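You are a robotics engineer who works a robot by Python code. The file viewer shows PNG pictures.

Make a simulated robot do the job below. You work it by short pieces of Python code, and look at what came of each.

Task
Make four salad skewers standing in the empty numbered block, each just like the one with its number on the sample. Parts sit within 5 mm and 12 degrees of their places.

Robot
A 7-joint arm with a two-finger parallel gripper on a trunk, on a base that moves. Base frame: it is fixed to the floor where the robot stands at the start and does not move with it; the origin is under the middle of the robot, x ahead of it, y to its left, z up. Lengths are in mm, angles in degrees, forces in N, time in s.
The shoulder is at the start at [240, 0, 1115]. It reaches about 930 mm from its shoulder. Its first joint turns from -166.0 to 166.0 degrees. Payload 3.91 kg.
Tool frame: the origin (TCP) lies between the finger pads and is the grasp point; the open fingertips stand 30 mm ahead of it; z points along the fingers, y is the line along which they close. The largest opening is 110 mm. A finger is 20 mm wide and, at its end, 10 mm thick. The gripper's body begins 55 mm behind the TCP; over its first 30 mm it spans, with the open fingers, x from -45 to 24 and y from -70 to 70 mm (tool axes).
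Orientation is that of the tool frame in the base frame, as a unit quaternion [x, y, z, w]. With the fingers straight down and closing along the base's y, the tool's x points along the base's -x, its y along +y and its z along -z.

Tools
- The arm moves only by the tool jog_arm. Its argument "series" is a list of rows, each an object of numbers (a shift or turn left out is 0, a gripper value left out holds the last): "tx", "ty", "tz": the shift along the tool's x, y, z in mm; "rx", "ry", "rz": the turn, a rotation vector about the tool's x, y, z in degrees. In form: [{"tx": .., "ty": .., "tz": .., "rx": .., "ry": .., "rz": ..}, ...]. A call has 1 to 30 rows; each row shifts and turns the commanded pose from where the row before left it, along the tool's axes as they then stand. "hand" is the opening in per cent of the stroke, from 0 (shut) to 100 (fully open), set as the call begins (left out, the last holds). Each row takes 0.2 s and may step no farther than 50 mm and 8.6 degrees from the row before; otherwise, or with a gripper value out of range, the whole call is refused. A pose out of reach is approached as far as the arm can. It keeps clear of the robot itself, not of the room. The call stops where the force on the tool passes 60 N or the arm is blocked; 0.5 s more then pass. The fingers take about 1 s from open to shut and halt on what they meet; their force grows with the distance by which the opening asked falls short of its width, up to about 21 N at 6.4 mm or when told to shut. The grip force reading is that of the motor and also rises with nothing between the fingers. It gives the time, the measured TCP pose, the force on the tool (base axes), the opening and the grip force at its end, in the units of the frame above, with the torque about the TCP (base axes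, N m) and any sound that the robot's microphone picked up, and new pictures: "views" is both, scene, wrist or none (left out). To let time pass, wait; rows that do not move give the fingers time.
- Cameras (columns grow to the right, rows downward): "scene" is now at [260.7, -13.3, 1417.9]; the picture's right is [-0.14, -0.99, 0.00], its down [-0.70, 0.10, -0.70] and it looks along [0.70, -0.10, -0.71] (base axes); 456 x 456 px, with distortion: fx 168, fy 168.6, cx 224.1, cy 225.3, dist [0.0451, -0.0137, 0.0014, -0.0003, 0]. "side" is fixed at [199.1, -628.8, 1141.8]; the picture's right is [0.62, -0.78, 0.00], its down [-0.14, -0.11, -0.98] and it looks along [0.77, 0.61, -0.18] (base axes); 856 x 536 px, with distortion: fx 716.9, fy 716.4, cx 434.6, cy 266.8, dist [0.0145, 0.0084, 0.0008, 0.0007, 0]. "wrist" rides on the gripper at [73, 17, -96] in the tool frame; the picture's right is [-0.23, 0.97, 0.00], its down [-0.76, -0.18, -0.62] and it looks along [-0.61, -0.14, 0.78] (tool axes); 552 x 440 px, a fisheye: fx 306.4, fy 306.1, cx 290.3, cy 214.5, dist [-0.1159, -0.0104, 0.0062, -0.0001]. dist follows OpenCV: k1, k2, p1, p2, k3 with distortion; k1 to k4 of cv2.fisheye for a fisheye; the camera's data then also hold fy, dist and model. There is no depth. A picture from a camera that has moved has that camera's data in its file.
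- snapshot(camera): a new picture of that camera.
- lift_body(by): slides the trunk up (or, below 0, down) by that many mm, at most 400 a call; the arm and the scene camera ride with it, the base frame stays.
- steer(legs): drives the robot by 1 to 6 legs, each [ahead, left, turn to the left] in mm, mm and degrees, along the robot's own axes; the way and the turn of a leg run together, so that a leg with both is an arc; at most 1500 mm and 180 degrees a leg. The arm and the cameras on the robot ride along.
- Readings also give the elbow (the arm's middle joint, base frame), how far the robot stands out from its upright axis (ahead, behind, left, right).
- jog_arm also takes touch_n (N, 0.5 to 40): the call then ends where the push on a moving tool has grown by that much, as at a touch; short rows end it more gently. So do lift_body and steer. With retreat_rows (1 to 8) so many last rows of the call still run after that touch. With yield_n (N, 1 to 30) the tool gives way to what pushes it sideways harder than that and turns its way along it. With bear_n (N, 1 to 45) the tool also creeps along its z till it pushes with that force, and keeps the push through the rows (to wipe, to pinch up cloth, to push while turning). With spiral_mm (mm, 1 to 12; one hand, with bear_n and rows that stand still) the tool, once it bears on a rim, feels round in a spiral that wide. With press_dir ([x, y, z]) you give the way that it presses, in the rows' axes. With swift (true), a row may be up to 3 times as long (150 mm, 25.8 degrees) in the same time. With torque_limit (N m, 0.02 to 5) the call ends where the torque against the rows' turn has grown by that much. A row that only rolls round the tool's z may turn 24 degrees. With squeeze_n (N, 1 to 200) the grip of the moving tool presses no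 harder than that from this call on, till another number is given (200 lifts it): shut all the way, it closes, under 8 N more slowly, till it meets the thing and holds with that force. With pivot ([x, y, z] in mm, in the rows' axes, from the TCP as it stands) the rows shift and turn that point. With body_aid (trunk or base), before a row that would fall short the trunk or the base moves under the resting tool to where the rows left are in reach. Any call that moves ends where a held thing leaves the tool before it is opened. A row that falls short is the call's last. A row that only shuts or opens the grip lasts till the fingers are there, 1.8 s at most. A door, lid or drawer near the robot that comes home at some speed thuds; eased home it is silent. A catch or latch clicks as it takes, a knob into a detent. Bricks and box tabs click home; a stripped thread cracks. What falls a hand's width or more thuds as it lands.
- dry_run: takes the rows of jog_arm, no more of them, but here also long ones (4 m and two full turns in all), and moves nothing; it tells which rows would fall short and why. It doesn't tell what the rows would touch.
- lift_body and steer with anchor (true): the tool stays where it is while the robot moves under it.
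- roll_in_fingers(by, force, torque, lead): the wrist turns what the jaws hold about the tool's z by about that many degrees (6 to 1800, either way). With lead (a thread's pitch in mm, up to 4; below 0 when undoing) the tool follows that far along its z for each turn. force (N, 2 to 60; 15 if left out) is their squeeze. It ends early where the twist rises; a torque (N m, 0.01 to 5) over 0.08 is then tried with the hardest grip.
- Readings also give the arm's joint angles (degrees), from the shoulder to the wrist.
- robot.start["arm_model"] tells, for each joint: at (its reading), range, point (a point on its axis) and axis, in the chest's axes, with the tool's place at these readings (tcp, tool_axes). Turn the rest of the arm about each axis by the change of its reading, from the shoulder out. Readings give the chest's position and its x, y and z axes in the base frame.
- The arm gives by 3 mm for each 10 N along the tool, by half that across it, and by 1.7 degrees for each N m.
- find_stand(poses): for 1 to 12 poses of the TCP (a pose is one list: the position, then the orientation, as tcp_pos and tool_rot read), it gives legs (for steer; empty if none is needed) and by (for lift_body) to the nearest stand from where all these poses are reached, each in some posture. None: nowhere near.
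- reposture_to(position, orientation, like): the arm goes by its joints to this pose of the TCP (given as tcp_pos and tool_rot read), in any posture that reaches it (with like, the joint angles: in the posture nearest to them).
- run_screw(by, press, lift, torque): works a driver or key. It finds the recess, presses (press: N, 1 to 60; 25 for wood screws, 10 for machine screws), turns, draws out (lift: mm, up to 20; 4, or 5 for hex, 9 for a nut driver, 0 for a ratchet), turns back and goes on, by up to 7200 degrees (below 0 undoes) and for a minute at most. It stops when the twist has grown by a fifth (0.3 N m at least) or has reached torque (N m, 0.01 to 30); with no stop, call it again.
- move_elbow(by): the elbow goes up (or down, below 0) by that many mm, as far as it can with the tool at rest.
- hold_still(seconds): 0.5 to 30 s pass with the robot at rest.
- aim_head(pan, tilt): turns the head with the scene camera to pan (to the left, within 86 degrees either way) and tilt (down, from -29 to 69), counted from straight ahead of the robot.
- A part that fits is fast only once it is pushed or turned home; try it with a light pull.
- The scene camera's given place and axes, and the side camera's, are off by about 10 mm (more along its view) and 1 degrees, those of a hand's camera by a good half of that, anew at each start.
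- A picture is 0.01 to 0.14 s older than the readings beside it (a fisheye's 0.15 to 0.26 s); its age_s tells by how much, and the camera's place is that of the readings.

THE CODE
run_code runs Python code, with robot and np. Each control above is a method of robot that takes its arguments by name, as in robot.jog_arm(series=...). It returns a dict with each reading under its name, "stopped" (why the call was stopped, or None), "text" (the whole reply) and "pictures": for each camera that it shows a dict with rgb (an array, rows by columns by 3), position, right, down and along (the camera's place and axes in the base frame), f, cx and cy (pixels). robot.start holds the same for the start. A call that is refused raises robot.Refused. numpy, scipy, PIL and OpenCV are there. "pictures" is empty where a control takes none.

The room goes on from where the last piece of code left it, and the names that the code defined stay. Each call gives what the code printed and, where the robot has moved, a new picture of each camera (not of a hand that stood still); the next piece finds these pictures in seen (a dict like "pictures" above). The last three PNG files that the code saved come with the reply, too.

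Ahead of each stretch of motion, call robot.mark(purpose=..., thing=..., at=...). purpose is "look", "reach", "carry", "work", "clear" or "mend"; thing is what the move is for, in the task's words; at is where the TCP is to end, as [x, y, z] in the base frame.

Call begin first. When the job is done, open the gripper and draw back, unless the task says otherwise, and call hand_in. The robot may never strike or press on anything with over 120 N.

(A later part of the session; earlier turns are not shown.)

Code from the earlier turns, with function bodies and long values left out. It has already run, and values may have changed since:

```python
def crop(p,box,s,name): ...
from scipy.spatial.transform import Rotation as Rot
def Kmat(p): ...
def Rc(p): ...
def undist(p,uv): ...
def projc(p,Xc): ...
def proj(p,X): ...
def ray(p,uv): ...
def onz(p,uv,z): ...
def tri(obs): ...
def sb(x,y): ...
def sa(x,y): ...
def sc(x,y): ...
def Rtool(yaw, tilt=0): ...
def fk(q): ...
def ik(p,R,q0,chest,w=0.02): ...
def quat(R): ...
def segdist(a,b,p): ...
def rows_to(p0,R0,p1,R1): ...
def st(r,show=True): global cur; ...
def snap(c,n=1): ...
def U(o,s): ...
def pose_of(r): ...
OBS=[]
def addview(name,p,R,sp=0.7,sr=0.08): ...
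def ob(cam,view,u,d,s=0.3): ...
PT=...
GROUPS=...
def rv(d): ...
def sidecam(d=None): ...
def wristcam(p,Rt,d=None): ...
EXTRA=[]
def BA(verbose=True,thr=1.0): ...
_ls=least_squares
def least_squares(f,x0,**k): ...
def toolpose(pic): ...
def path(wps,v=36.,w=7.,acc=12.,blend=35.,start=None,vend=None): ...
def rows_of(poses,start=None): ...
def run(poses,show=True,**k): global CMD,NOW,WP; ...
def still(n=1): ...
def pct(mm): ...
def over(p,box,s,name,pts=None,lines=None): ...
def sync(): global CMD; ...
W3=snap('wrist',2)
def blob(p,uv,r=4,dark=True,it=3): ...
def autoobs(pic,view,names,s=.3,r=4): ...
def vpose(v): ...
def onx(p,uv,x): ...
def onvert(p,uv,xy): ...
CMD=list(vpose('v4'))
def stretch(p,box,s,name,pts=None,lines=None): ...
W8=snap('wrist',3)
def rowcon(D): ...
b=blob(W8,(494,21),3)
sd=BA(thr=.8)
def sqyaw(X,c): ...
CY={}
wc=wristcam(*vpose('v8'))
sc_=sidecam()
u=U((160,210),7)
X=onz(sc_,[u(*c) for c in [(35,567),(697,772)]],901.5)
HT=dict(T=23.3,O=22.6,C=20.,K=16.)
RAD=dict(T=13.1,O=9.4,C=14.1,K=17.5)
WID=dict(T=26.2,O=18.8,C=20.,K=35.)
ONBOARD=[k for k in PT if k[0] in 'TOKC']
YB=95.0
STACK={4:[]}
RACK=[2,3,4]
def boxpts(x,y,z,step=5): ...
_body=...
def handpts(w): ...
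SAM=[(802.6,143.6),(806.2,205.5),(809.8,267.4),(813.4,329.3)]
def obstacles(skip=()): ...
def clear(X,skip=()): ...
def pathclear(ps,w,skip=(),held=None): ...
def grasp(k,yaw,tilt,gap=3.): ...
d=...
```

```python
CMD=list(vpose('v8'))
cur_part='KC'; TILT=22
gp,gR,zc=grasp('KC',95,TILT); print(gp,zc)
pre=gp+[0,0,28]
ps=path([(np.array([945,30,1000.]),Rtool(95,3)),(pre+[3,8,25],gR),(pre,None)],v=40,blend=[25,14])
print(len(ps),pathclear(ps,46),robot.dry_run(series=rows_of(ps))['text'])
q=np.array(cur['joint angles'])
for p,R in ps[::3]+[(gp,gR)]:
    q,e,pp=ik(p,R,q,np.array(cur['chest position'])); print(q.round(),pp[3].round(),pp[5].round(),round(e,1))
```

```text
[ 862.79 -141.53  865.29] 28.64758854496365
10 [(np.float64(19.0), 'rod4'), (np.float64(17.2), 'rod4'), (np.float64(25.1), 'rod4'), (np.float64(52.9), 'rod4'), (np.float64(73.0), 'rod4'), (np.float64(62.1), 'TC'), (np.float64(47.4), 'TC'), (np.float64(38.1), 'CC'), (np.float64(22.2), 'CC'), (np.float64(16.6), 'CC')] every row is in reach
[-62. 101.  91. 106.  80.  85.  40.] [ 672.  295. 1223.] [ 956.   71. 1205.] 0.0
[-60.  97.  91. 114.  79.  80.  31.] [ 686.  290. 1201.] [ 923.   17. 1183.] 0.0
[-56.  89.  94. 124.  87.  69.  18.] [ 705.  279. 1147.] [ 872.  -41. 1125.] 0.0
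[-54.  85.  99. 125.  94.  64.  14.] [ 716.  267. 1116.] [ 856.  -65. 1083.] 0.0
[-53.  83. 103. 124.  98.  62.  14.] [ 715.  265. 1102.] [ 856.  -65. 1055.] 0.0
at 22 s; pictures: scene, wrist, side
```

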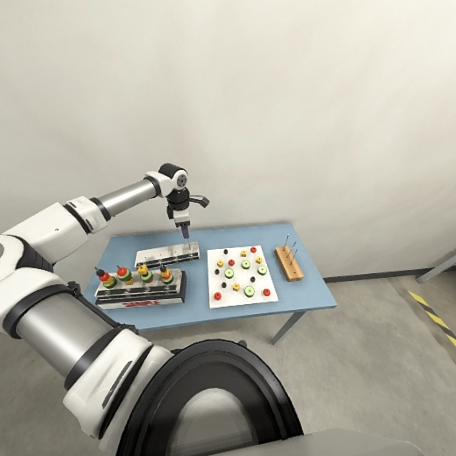

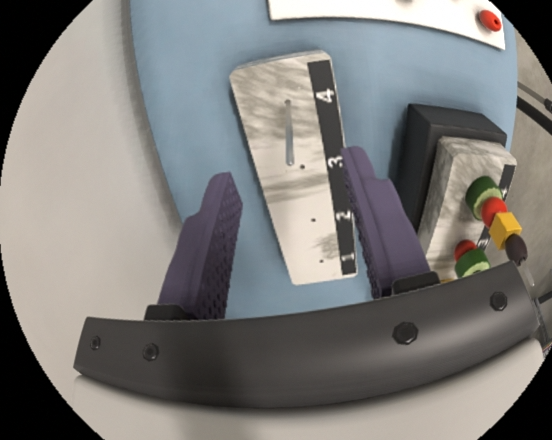

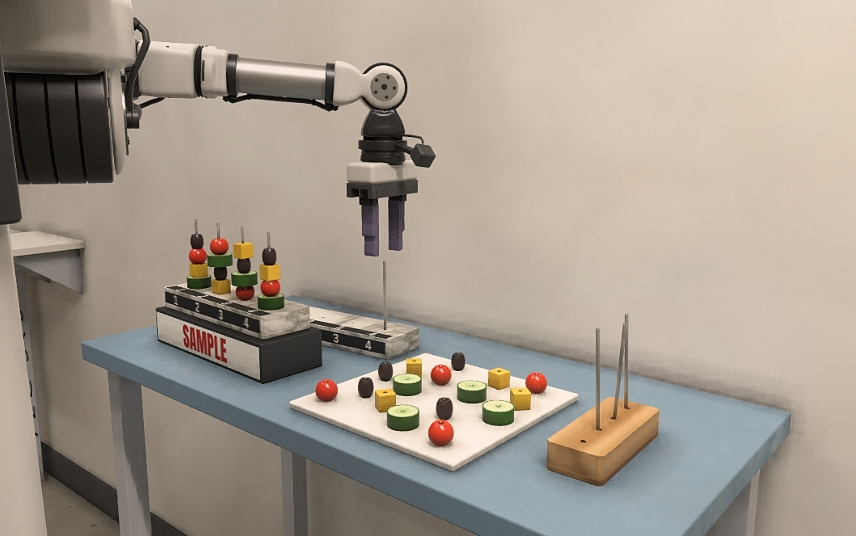

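```python
robot.mark(purpose='reach',thing='cucumber slice',at=list(pre))
r=st(robot.move_elbow(by=80))
WP=snap('wrist'); n=toolpose(WP); print(n[0]-NOW[0])
CMD[0]+=n[0]-NOW[0]; NOW=n
ps=path([(np.array([945,30,1000.]),Rtool(95,3)),(pre+[3,8,25],gR),(pre,None)],v=40,blend=[25,14])
r=run(ps,hand=pct(46))
Wp=snap('wrist',2);Sp=snap('side',2)
wc=wristcam(*NOW)
over(Wp,(120,0,480,300),3.6,'a.png',{k:proj(wc,PT[k])[0] for k in ONBOARD})
```

```text
t 22.7 tcp [960.1, 77.0, 999.0] [0.743, -0.669, 0.002, -0.004] F [-0.7, -1.0, -0.3] T [-0.04, 0.0, 0.0] w 48.1 ff 0.0 q [-60.1, 114.7, 102.4, 105.4, 68.8, 72.4, 44.7] elb [667.8, 270.2, 1298.2] chest [376.4, 0.3, 1156.1] STOP None
[-0.16  0.03 -0.18]
t 25.1 tcp [863.7, -144.8, 894.6] [0.723, -0.663, 0.14, 0.132] F [0.9, -0.1, 0.3] T [0.01, -0.02, -0.01] w 46.1 ff 0.1 q [-50.4, 95.9, 104.8, 125.0, 88.2, 52.8, 13.3] elb [730.0, 253.7, 1183.3] chest [375.3, -0.2, 1155.1] STOP None
   rows 10 now [ 862.53 -144.1   895.57] now-cmd [-0.26 -2.57  2.28] [-0.18  0.3  -0.1 ]
    ["joints allow a turn about the tool's z of: [150.0, -200.0]"]
at 25 s; pictures: scene, wrist, side, a.png
```

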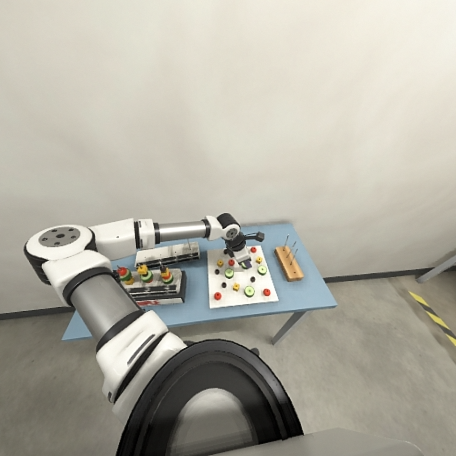

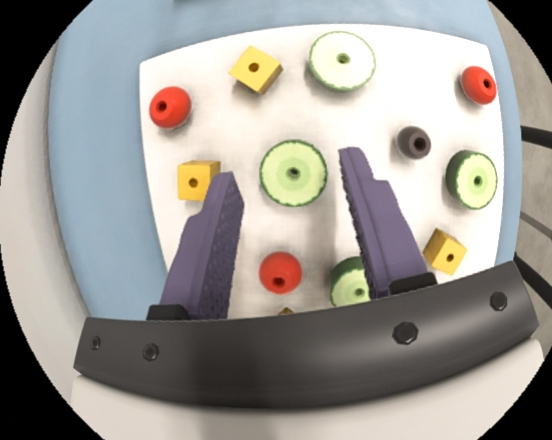

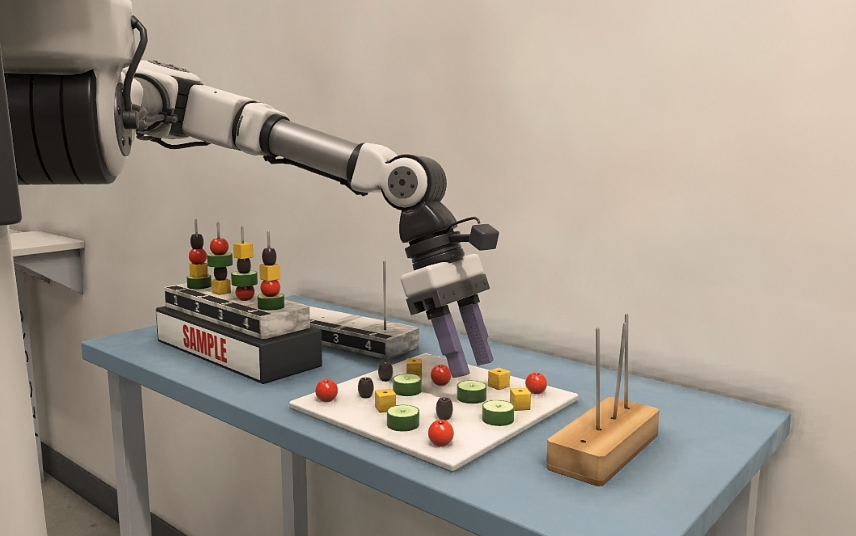

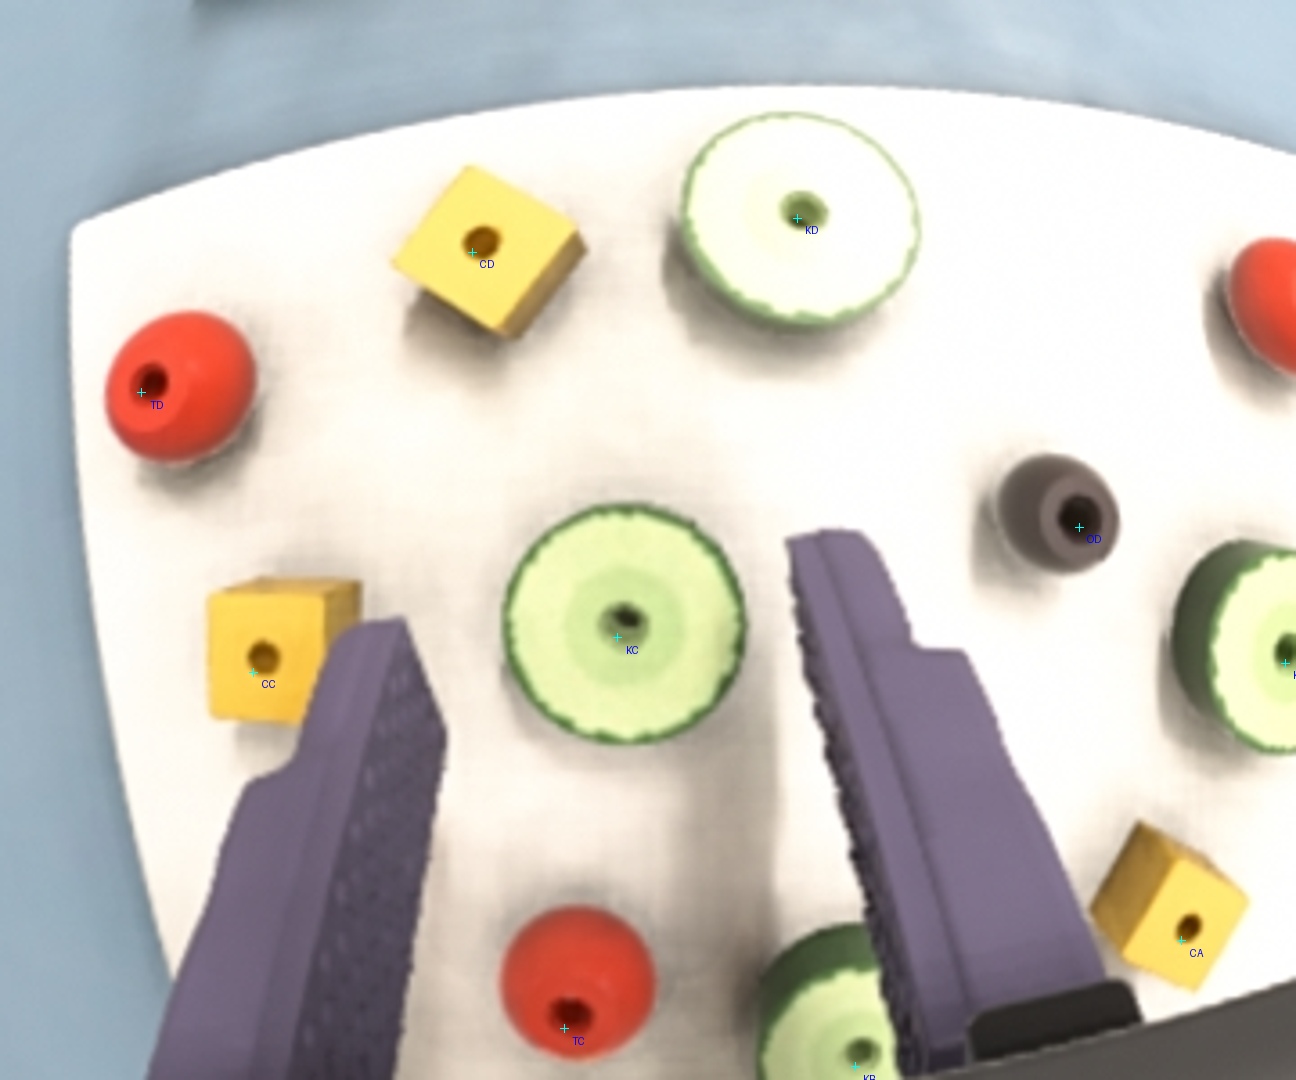

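```python
addview('v9',*toolpose(Wp),1.,.25)
u=U((120,0),3.6)
ob('wrist','v9',u,dict(CD=(481,242),KD=(804,210),TD=(149,382),CC=(264,657),KC=(624,624),OD=(1080,516),TC=(571,1016),KB=(862,1053),CA=(1189,928)),.3)
for k in ('KA','TB'):
    b=blob(Wp,proj(wc,PT[k])[0]+[1,-2],7); print(k,b); OBS.append(('wrist','v9',k,b,.4))
sd=BA(thr=.8)
for k in ONBOARD+['h4','h1','p4']: print(k,PT[k],sd[k])
p,R=vpose('v9'); print(p,p-CMD[0],Rot.from_matrix(R@CMD[1].T).as_rotvec(degrees=True))
wc=wristcam(p,R)
for k,cs in dict(CD=[(470,164),(579,228),(500,324),(392,263)],CA=[(1179,860),(1250,901),(1195,993),(1123,955)],CC=[(207,596),(323,595),(208,716)]).items():
    X=onz(wc,[u(*c) for c in cs],PT[k][2]); print(k,sqyaw(X,PT[k]))
print('CC bottom',[onvert(wc,u(362,580),onz(wc,u(323,595),PT['CC'][2])[0][:2])],'CA',onvert(wc,u(1140,820),onz(wc,u(1179,860),PT['CA'][2])[0][:2]),onvert(wc,u(1090,912),onz(wc,u(1123,955),PT['CA'][2])[0][:2]))
X=onz(wc,[u(502,624),u(747,624),u(624,503),u(624,744)],PT['KC'][2]); print(np.linalg.norm(X[0]-X[1]),np.linalg.norm(X[2]-X[3]))
```

```text
KA [477.11 180.33]
TB [486.32  83.44]
side [-4.28  2.43 10.9  -0.93 -0.09 -0.41] [1.86 1.36 1.13 0.07 0.11 0.07]
wrist [-2.44 -1.58  8.69 -0.06  0.85 -0.11] [0.39 0.17 0.45 0.1  0.1  0.09]
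rms 0.2748938571357997
v0 [ 0.34 -0.25  0.23 -0.02 -0.23 -0.21]
v1 [-0.69 -1.18 -0.19 -0.03  0.05 -0.01]
v2 [-0.39  0.51  0.61  0.26 -0.02  0.01]
v3 [ 0.07  0.46 -0.8  -0.23  0.12  0.05]
v4 [ 0.94 -0.3   0.61 -0.05  0.27  0.06]
v8 [-0.53 -0.11 -1.4  -0.09 -0.05  0.06]
v9 [ 0.88  1.27  0.9   0.04 -0.   -0.  ]
   ('wrist', 'v0', 'KB') [-0.77  1.  ]
   ('wrist', 'v1', 'g_fLf') [1.19 0.27]
   ('wrist', 'v1', 'g_fRn') [-1.03 -0.44]
   ('wrist', 'v2', 't2') [-0.13  0.89]
   ('wrist', 'v2', 'g_2Rn') [-0.82  0.06]
   ('wrist', 'v4', 'TA') [ 1.23 -0.94]
   ('side', 'v4', 'g_rod1') [0.31 0.84]
TA [749.67 -22.13 853.67] [0.68 0.73 0.68]
OA [786.49 -50.82 853.  ] [0.62 0.7  0.72]
OB [844.83 -29.43 853.02] [1.01 1.04 0.73]
CB [880.92 -47.02 850.75] [0.81 0.84 0.71]
KB [832.04 -77.31 846.67] [0.57 0.61 0.69]
CA [773.24 -94.58 850.88] [0.52 0.57 0.68]
KA [ 751.98 -140.35  846.6 ] [0.5  0.52 0.68]
TC [878.58 -93.67 853.75] [0.62 0.6  0.69]
OC [934.99 -78.21 853.02] [0.98 0.78 0.73]
KC [ 863.54 -152.68  846.58] [0.58 0.5  0.68]
CC [ 918.16 -155.34  850.84] [0.69 0.54 0.7 ]
TD [ 930.49 -201.96  853.72] [0.72 0.53 0.68]
CD [ 876.69 -212.31  850.78] [0.6  0.48 0.68]
KD [ 829.91 -212.82  846.69] [0.54 0.46 0.67]
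OD [ 794.98 -164.19  852.9 ] [0.51 0.48 0.68]
TB [ 740.61 -201.89  853.67] [0.5  0.48 0.66]
h4 [961.21  77.93 852.  ] [0.67 0.68 0.82]
h1 [945.09 263.64 851.9 ] [1.01 1.35 0.85]
p4 [959.54  76.89 956.63] [0.66 0.77 0.81]
[ 863.41 -142.84  896.47] [ 0.62 -1.31  3.18] [-0.14  0.29 -0.1 ]
CD (np.float64(-42.73063473141593), array([18.94, 20.  , 18.97, 18.96]))
CA (np.float64(-31.620676954760196), array([18.94, 19.24, 19.57, 18.86]))
CC (np.float64(-9.817561009074378), array([19.19, 19.62, 19.88]))
CC bottom [array([ 906.74, -163.05,  830.89])] CA [ 776.23 -107.84  831.46] [786.3  -91.55 832.51]
35.68883545552818 35.787509747657055
at 25 s; pictures: none, as the robot has not moved
```

```python
WID['K']=36.;RAD['K']=18.
CMD=list(vpose('v9'))
gp,gR,zc=grasp('KC',95,TILT,3.)
robot.mark(purpose='reach',thing='cucumber slice',at=list(gp))
r=run(path([(gp+[0,0,14],gR),(gp,gR)],v=10,acc=5,blend=8))
Wg=WP; Sg=snap('side',2)
wc=wristcam(*CMD)
over(Wg,(200,100,400,280),5,'a.png',{k:proj(wc,PT[k])[0] for k in ONBOARD}); crop(Sg,(420,330,530,430),9,'b.png')
```

```text
t 26.4 tcp [862.7, -143.1, 863.1] [0.723, -0.664, 0.144, 0.129] F [-0.4, 0.4, -0.3] T [0.04, -0.03, -0.02] w 46.1 ff 0.0 q [-49.8, 93.7, 108.7, 124.1, 92.8, 50.5, 12.7] elb [734.1, 255.9, 1168.2] chest [375.3, -0.2, 1155.1] STOP None
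   rows 5 now [ 863.09 -142.36  863.46] now-cmd [ 0.48 -0.37 -1.69] [-0.25 -0.22 -0.11]
    ["joints allow a turn about the tool's z of: [160.0, -180.0]"]
at 26 s; pictures: scene, wrist, side, a.png, b.png
```

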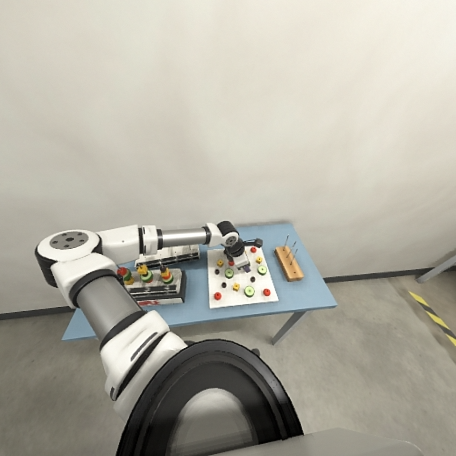

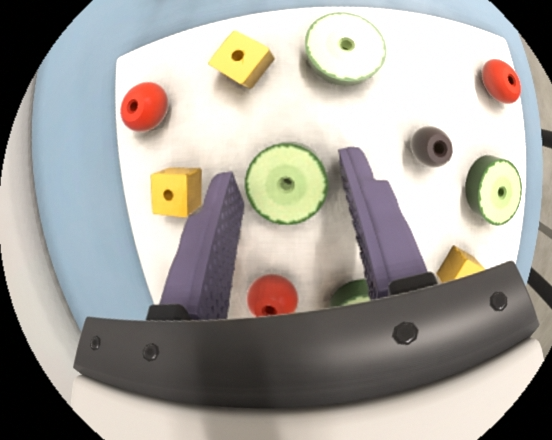

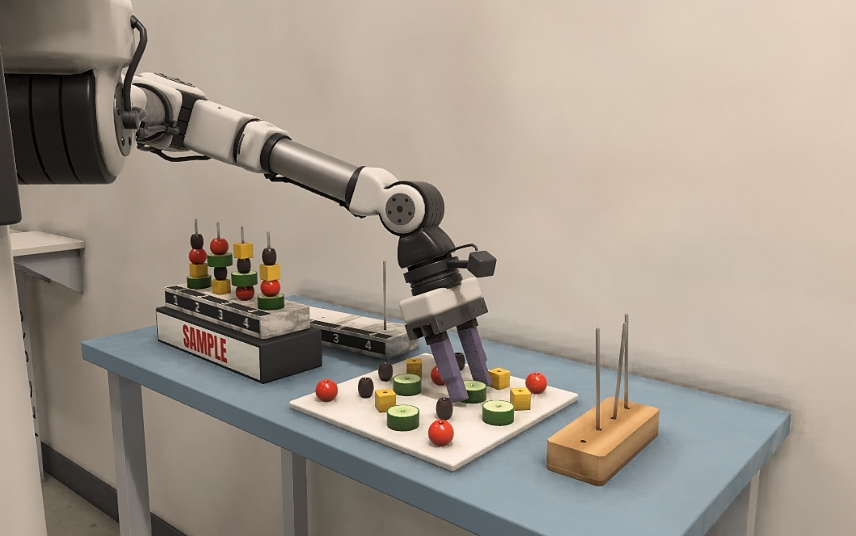

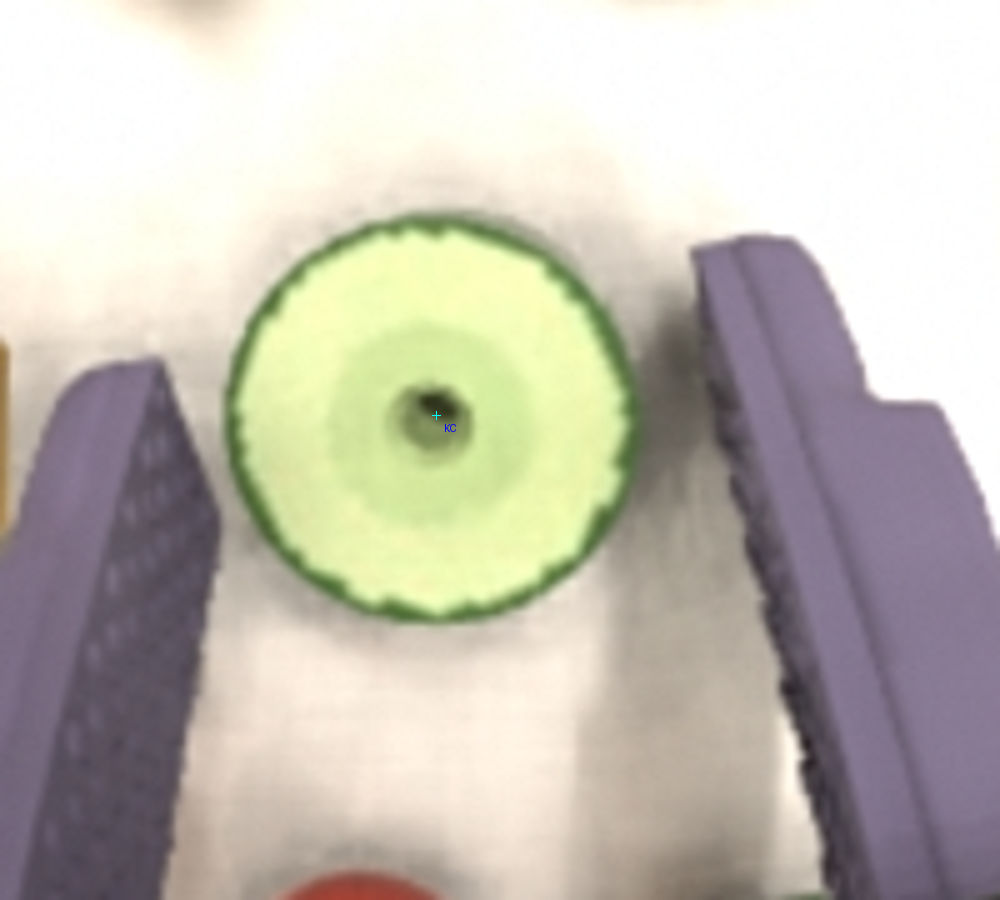

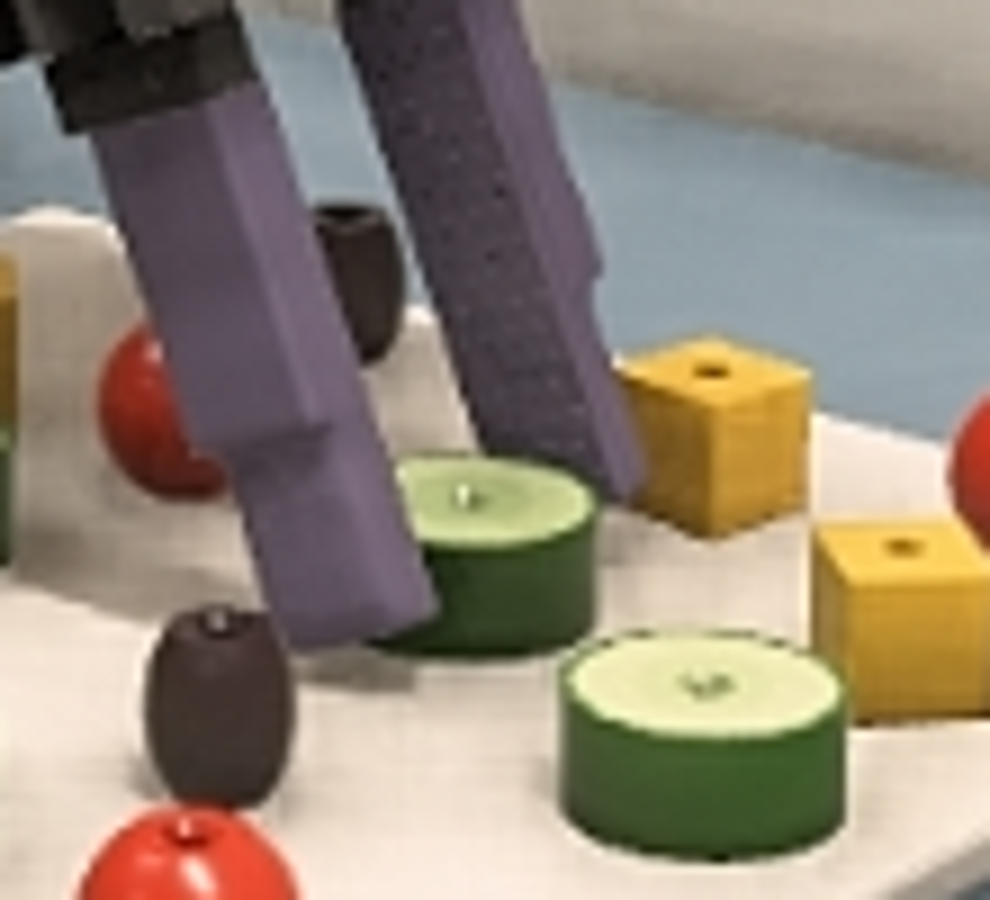

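```python
def locate(pic,obs,prior=None,sp=1.2,sr=.25,show=True):
    """obs: list of (world point, uv, sigma). Tool pose that fits, near the reading."""
    p0,R0=toolpose(pic) if prior is None else prior
    X=np.array([o[0] for o in obs]);uv=np.array([o[1] for o in obs]);sg=np.array([o[2] for o in obs])
    def f(x): return np.r_[((proj(wristcam(p0+x[:3],rv(x[3:])@R0),X)-uv)/sg[:,None]).ravel(),x[:3]/sp,x[3:]/sr]
    r=_ls(f,np.zeros(6),loss='soft_l1',f_scale=2.); x=r.x
    if show: print('locate',x,'res px',(r.fun[:-6].reshape(-1,2)*sg[:,None]).round(1).tolist())
    return p0+x[:3],rv(x[3:])@R0
def holeobs(pic,names,pose=None):
    wc=wristcam(*(pose or toolpose(pic))); out=[]
    for k in names:
        u0=proj(wc,PT[k])[0]; dist=np.linalg.norm(PT[k]-wc['position'])
        b=blob(pic,u0,max(3,306/dist*(4.6 if k[0]!='h' else 3.5)),it=6)
        if b is not None and np.linalg.norm(b-u0)<7: out.append((PT[k],b,{'C':.3,'h':.2}.get(k[0],.7)))
    return out
o=holeobs(Wg,['CD','CC','TD','KD','OD','KA','TB'])+[(PT['KC'],U((200,100),5)(431,420),.3)]
p,R=locate(Wg,o); print(p-gp,Rot.from_matrix(R@gR.T).as_rotvec(degrees=True))
def take(k,p,R):
    global HELD
    top=R.T@(PT[k]-p); ax=R.T@np.array([0,0,1.]); print('top in tool',top,'axis',ax)
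    c=top-ax*HT[k[0]]/2; top[1]-=c[1]
    HELD=dict(k=k,top=top,ax=ax,h=HT[k[0]]); ONBOARD.remove(k)
take('KC',p,R)
def heldpts():
    a=HELD['ax']; e1=np.cross(a,[0,1,0.]); e1/=np.linalg.norm(e1); e2=np.cross(a,e1); th=np.linspace(0,2*np.pi,16)[:,None]
    ring=RAD[HELD['k'][0]]*(np.cos(th)*e1+np.sin(th)*e2)
    return np.vstack([HELD['top']-a*d+ring for d in (0,HELD['h'])]+[HELD['top']-a*HELD['h']])
def hover(tip,R,gap): return tip+[0,0,gap]-R@(HELD['top']-HELD['ax']*HELD['h'])
CMD=[p.copy(),R.copy()]
hv=hover(PT['p4'],gR,9)
ps=still(1)+path([(p+[0,0,45],gR),(hv+[-16,-42,16],gR),(hv+[0,0,10],gR),(hv,gR)],v=38,blend=[22,30,8])
print(len(ps),hv,[(float(a),b) for a,b in pathclear(ps,36,('board',),heldpts())])
robot.mark(purpose='carry',thing='cucumber slice',at=list(hv))
r=run(ps+[ps[-1]],hand=0,squeeze_n=14)
Wh=snap('wrist',2);Sh=snap('side',3)
crop(Wh,(180,70,420,320),4.4,'a.png'); crop(Sh,(345,205,425,340),8,'b.png')
```

```text
locate [-1.21 -0.21  3.28 -0.1  -0.02 -0.  ] res px [[-0.0, -0.0], [0.2, -0.0], [-0.8, -0.3], [0.1, -0.5], [0.3, -0.4], [-0.2, 0.4], [-0.3, 0.0], [-0.0, 0.2]]
[-0.73 -0.58  1.59] [-0.36 -0.25 -0.11]
top in tool [ 1.77 -0.72 22.53] axis [ 0.38 -0.   -0.92]
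13 [ 958.7    86.83 1001.85] [(12.8, 'CC'), (12.8, 'CC'), (19.9, 'CC'), (28.0, 'TC'), (35.0, 'TC'), (51.0, 'TC'), (66.2, 'rod4'), (63.2, 'rod4'), (57.8, 'rod4'), (32.0, 'rod4'), (19.8, 'rod4'), (14.3, 'rod4'), (7.6, 'rod4')]
t 30.2 tcp [957.9, 86.9, 998.9] [0.727, -0.66, 0.139, 0.128] F [-0.4, 0.1, -0.8] T [-0.01, 0.02, 0.01] w 34.6 ff 11.7 q [-70.2, 97.8, 91.2, 102.8, 64.8, 74.3, 55.3] elb [630.7, 326.5, 1202.5] chest [375.4, -0.3, 1155.0] STOP None
   rows 14 now [957.41  88.29 998.92] now-cmd [-1.3   1.46 -2.93] [0.35 0.11 0.41]
    ["joints allow a turn about the tool's z of: [120.0, -240.0]"]
at 30 s; pictures: scene, wrist, side, a.png, b.png
```

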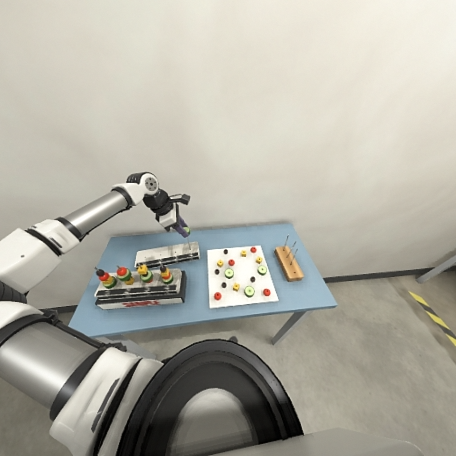

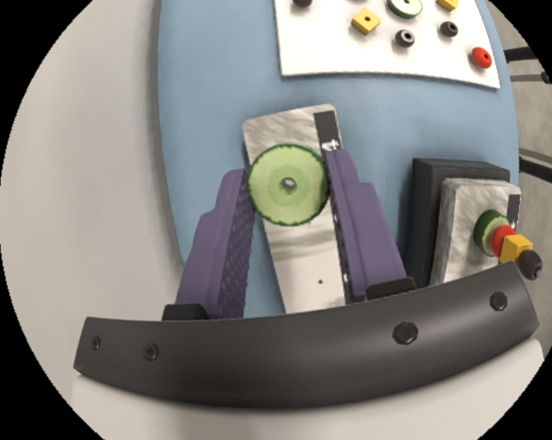

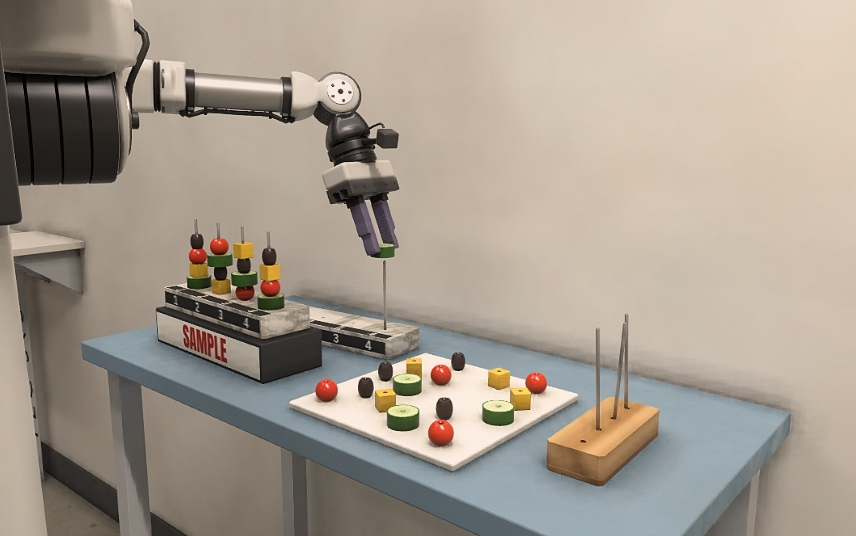

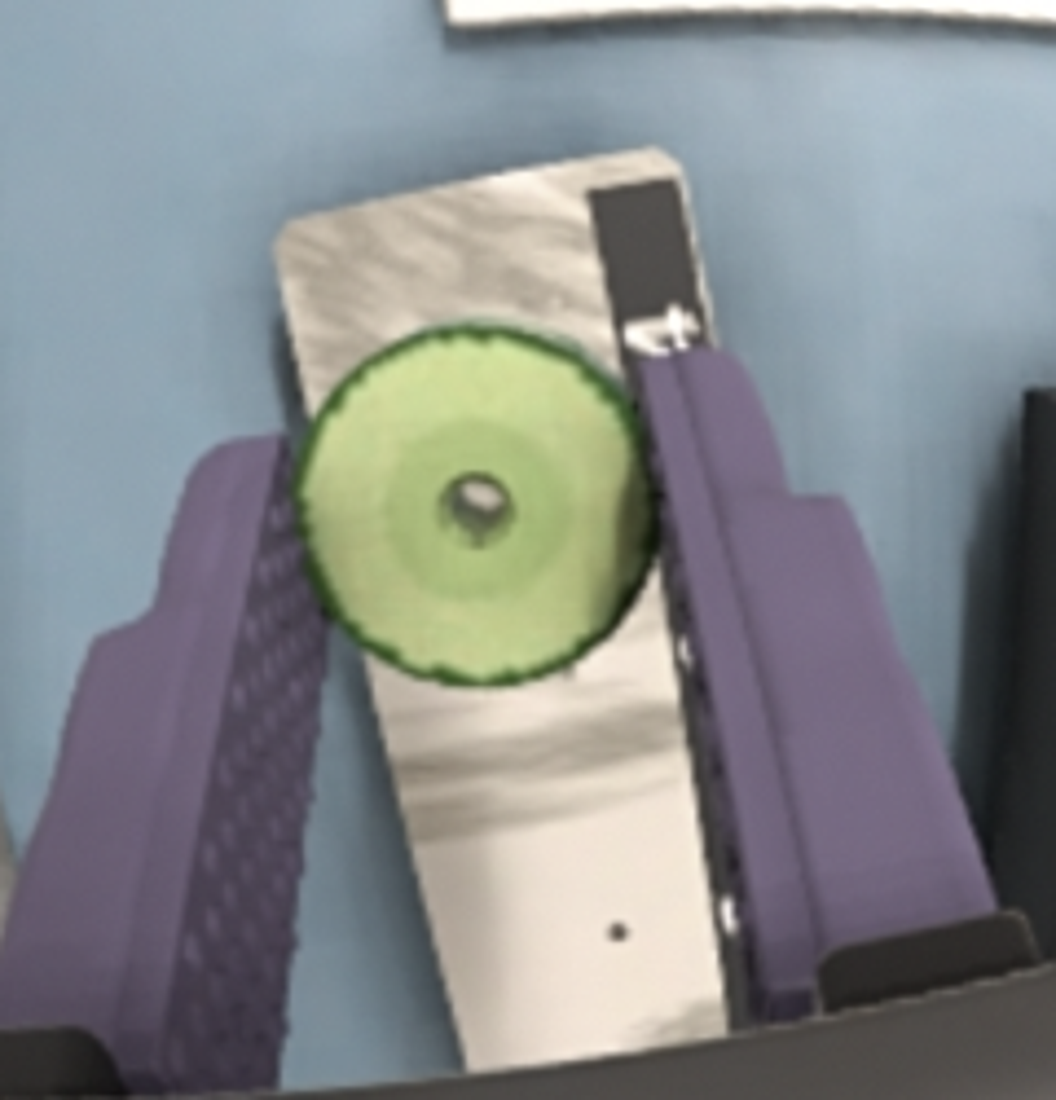

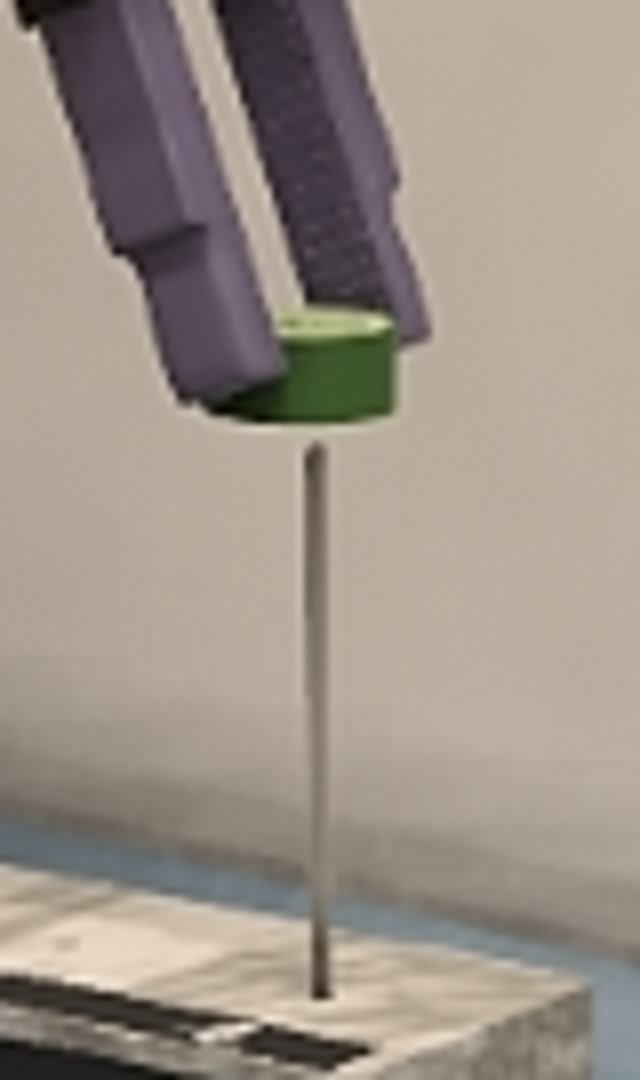

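```python
u=U((180,70),4.4)
o=holeobs(Wh,['CB','OB','OA','TA','h2'])+[(PT['e1'],u(589,189),.3),(PT['e2'],u(677,179),.3)]
p,R=locate(Wh,o); print(p-hv,Rot.from_matrix(R@gR.T).as_rotvec(degrees=True))
def inhand(uv):
    wc=wristcam(np.zeros(3),np.eye(3)); d=ray(wc,uv)[0]; o=wc['position']; a=HELD['ax']
    X=o+d*((HELD['top']-o)@a)/(d@a); print('top in tool',X,'was',HELD['top']); return X
HELD['top']=inhand(u(477,507))
bot=p+R@(HELD['top']-HELD['ax']*HELD['h']); print('tip-bot',PT['p4']-bot)
sc_=sidecam()
over(Sh,(360,230,410,280),18,'a.png',{'p4':proj(sc_,PT['p4'])[0]},[proj(sc_,heldpts()[i:i+16]@R.T+p) for i in (0,16)])
```

```text
locate [-0.04  0.83  3.14 -0.24  0.16  0.05] res px [[0.5, -0.3], [0.5, -0.2], [0.2, -0.4], [-0.5, -0.0], [0.1, -0.0], [-0.3, 0.5], [-0.2, -0.1]]
[-1.34  2.29  0.21] [0.11 0.27 0.46]
top in tool [ 1.18  0.11 22.28] was [ 1.77 -0.03 22.53]
tip-bot [ 1.63 -2.98 -9.2 ]
at 30 s; pictures: a.png
```

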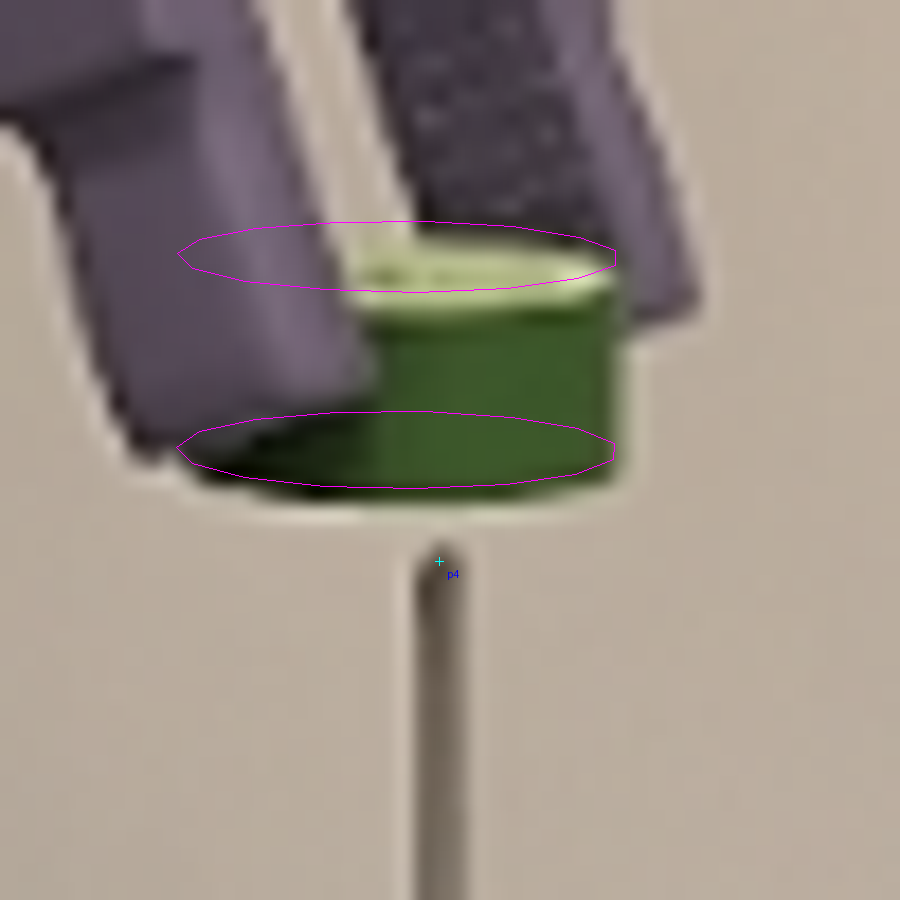

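```python
CMD=[p-[0,0,1.5],R.copy()]
def threadrows(tip,base,R,zend,gap0,lead=3.):
    """part's bottom centre follows the skewer from gap0 over its top down to zend"""
    off=R@(HELD['top']-HELD['ax']*HELD['h'])
    zs=[tip[2]+gap0-1,tip[2]+max(lead,gap0-4)]
    z=zs[-1]
    while z>tip[2]-7: z-=2.5; zs.append(z)
    while z>zend+9: z-=min(10,z-(zend+8.9)); zs.append(z)
    while z>zend+1e-6: z-=min(3,z-zend); zs.append(z)
    out=[]
    for z in zs:
        t=np.clip((tip[2]-z)/(tip[2]-base[2]),0,1); xy=tip[:2]*(1-t)+base[:2]*t
        out.append((np.r_[xy,z]-off,R))
    return out
ps=threadrows(PT['p4']+[0,0,1.3],PT['h4'],gR,851.,6.5)
print(len(ps),[(float(a),b) for a,b in pathclear(ps,36)][-6:])
robot.mark(purpose='carry',thing='cucumber slice',at=list(ps[-1][0]))
r=run(ps,touch_n=4)
Wd=snap('wrist',2);Sd=snap('side',3)
crop(Wd,(150,70,450,370),3.6,'a.png'); crop(Sd,(320,205,440,360),7,'b.png')
```

```text
19 [(10.0, 'rod4'), (4.2, 'rod4'), (4.2, 'rod4'), (4.2, 'rod4'), (4.2, 'rod4'), (3.3, 'blk')]
t 36.3 tcp [962.6, 85.0, 887.8] [0.723, -0.664, 0.143, 0.126] F [-0.5, 0.0, -0.9] T [0.01, 0.01, -0.03] w 34.6 ff 11.8 q [-68.5, 89.6, 100.9, 101.3, 74.2, 66.4, 57.7] elb [638.5, 322.3, 1147.3] chest [375.3, -0.2, 1155.1] STOP None
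   rows 19 now [962.45  85.28 887.18] now-cmd [ 1.88 -1.97 -0.04] [ 0.37 -0.48 -0.19]
    ["joints allow a turn about the tool's z of: [110.0, -260.0]"]
at 36 s; pictures: scene, wrist, side, a.png, b.png
```

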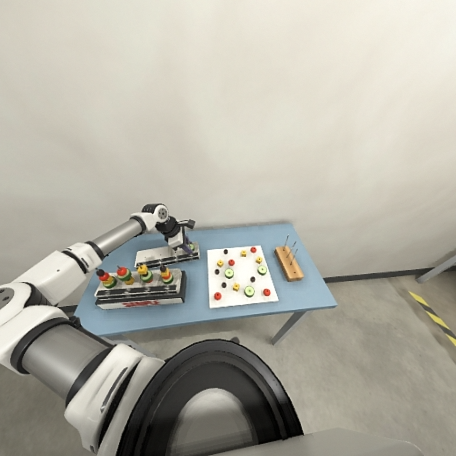

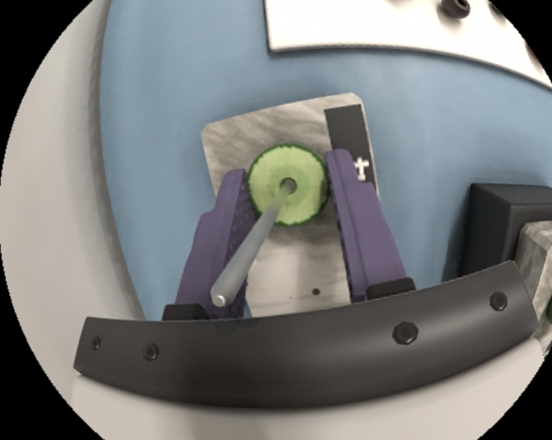

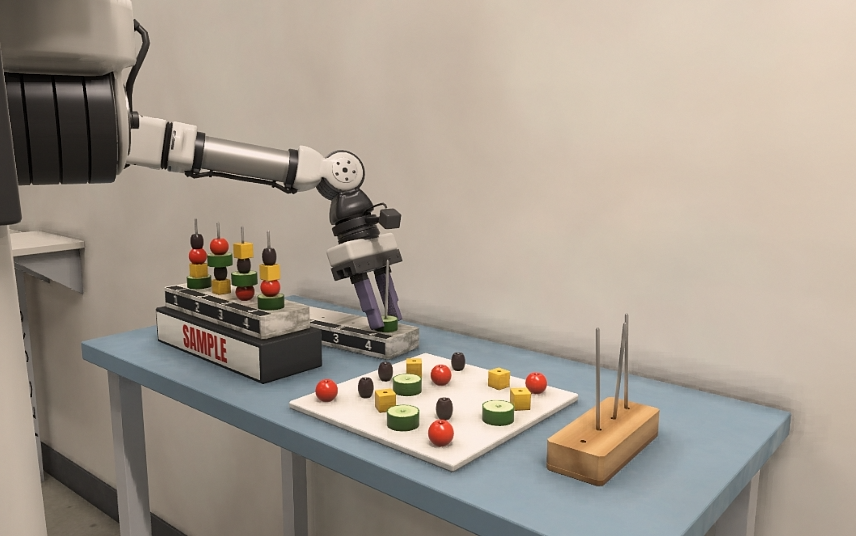

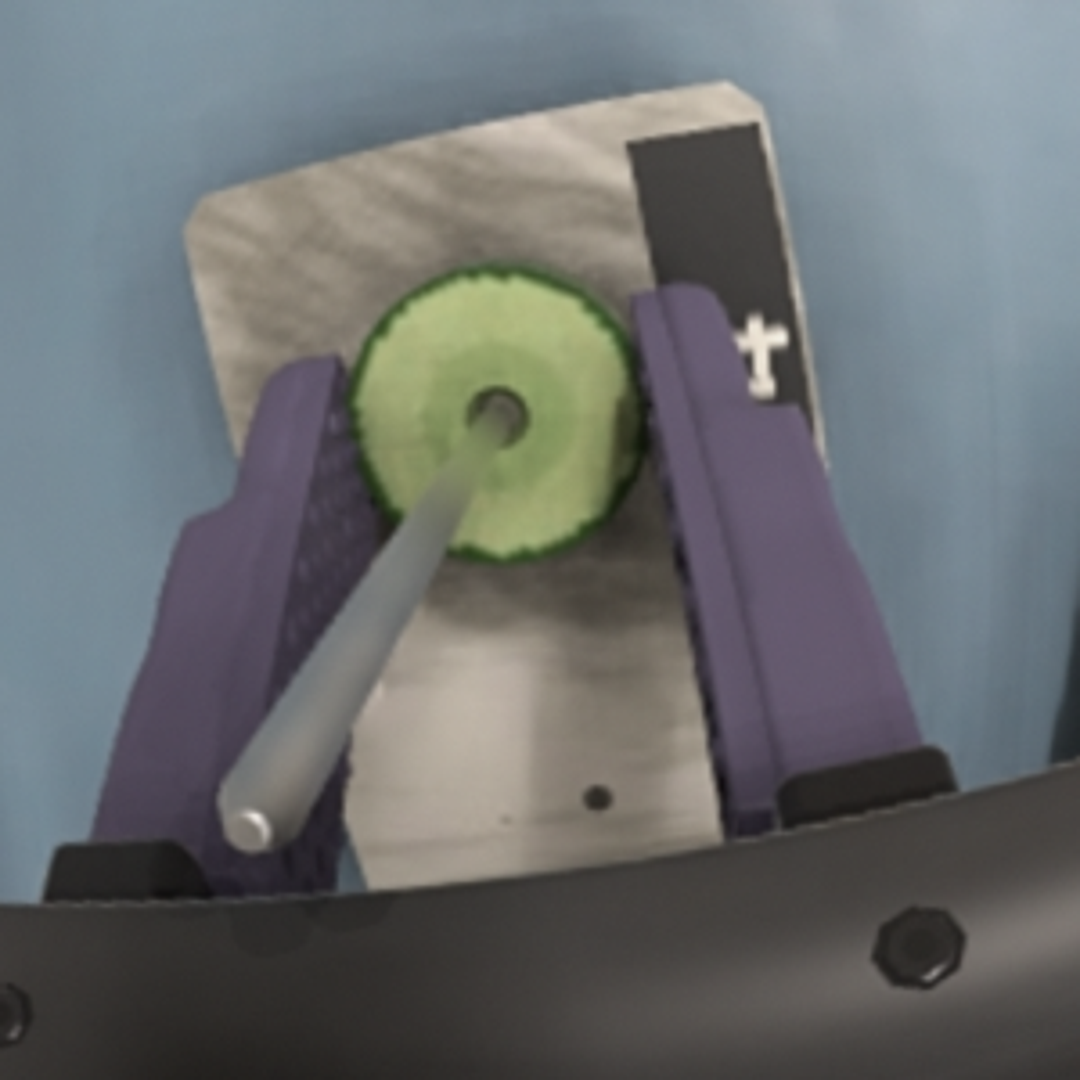

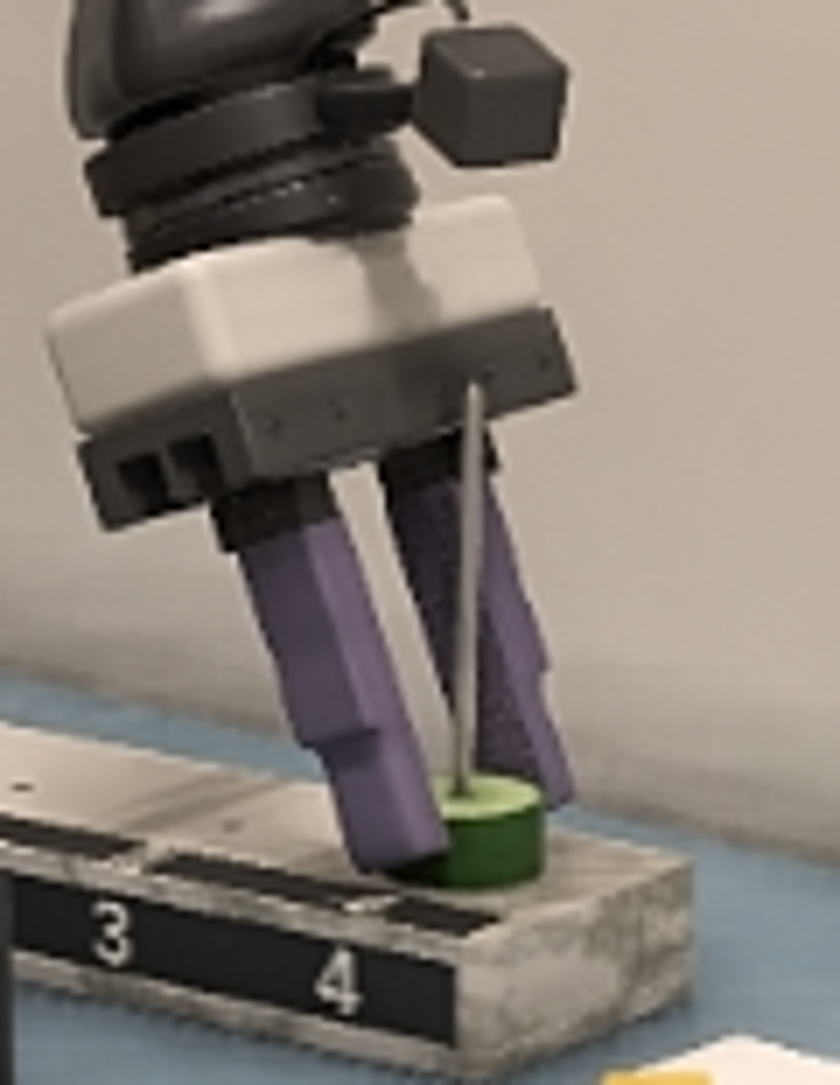

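```python
u=U((150,70),3.6)
o=holeobs(Wd,['h3'])+[(PT['e1'],u(626,144),.3),(PT['e2'],u(757,122),.3)]
p,R=locate(Wd,o); print(p-CMD[0],Rot.from_matrix(R@gR.T).as_rotvec(degrees=True),p+R@(HELD['top']-HELD['ax']*16)-PT['h4'])
CY.update(CD=-43,CA=-31.3,CC=-10,CB=-40.5)
need=['T','C','O','T','K','O','C','C','O','K','T','K','C','T','O']
import itertools
from functools import lru_cache
save=list(ONBOARD)
YW=list(range(50,141,5))
def yaws(k): return [CY[k]+90,CY[k]+180] if k[0]=='C' else YW
tab={}
for k in save:
    for yw in yaws(k):
        if yw>150: continue
        p_,R_,_=grasp(k,yw,22); X=handpts(WID[k[0]]+10)@R_.T+p_
        ONBOARD[:]=[]; base=clear(X,('board','t2','t3','t4'))[0]; d={}
        for j in save:
            if j!=k:
                a=np.linalg.norm(X[:,:2]-PT[j][:2],axis=1)-RAD[j[0]]; b=X[:,2]-PT[j][2]
                d[j]=np.where((a>0)&(b>0),np.hypot(a,b),np.maximum(a,b)).min()
        tab[k,yw]=(base,d)
ONBOARD[:]=save
@lru_cache(None)
def best(rem):
    i=15-len(rem)
    if not rem: return 0,()
    out=(1e9,())
    for k in rem:
        if k[0]!=need[i]: continue
        r2=tuple(j for j in rem if j!=k)
        c=min((abs(yw-95)/10+5*max(0,9-cl),yw,cl) for (kk,yw),(b,d) in tab.items() if kk==k for cl in [min([b]+[d[j] for j in r2])])
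        s,pl=best(r2); out=min(out,(s+c[0],((k,c[1],round(float(c[2]),1)),)+pl))
    return out
print(best(tuple(save)))
```

```text
locate [-1.35  0.74  0.16  0.13 -0.01  0.13] res px [[0.1, 0.0], [0.2, -0.7], [-0.3, 0.6]]
[ 0.52 -1.23  0.13] [ 0.49 -0.49 -0.06] [ 0.82 -0.91 -0.94]
(np.float64(22.43020581622836), (('TA', 95, 12.0), ('CA', 58.7, 14.6), ('OC', 95, 13.8), ('TB', 95, 17.9), ('KA', 95, 9.9), ('OD', 95, 22.8), ('CB', 139.5, 8.5), ('CC', 80, 20.1), ('OB', 95, 17.6), ('KB', 110, 9.0), ('TC', 95, 49.6), ('KD', 140, 11.7), ('CD', 137, 15.9), ('TD', 95, 83.0), ('OA', 95, 61.4)))
at 36 s; pictures: none, as the robot has not moved
```

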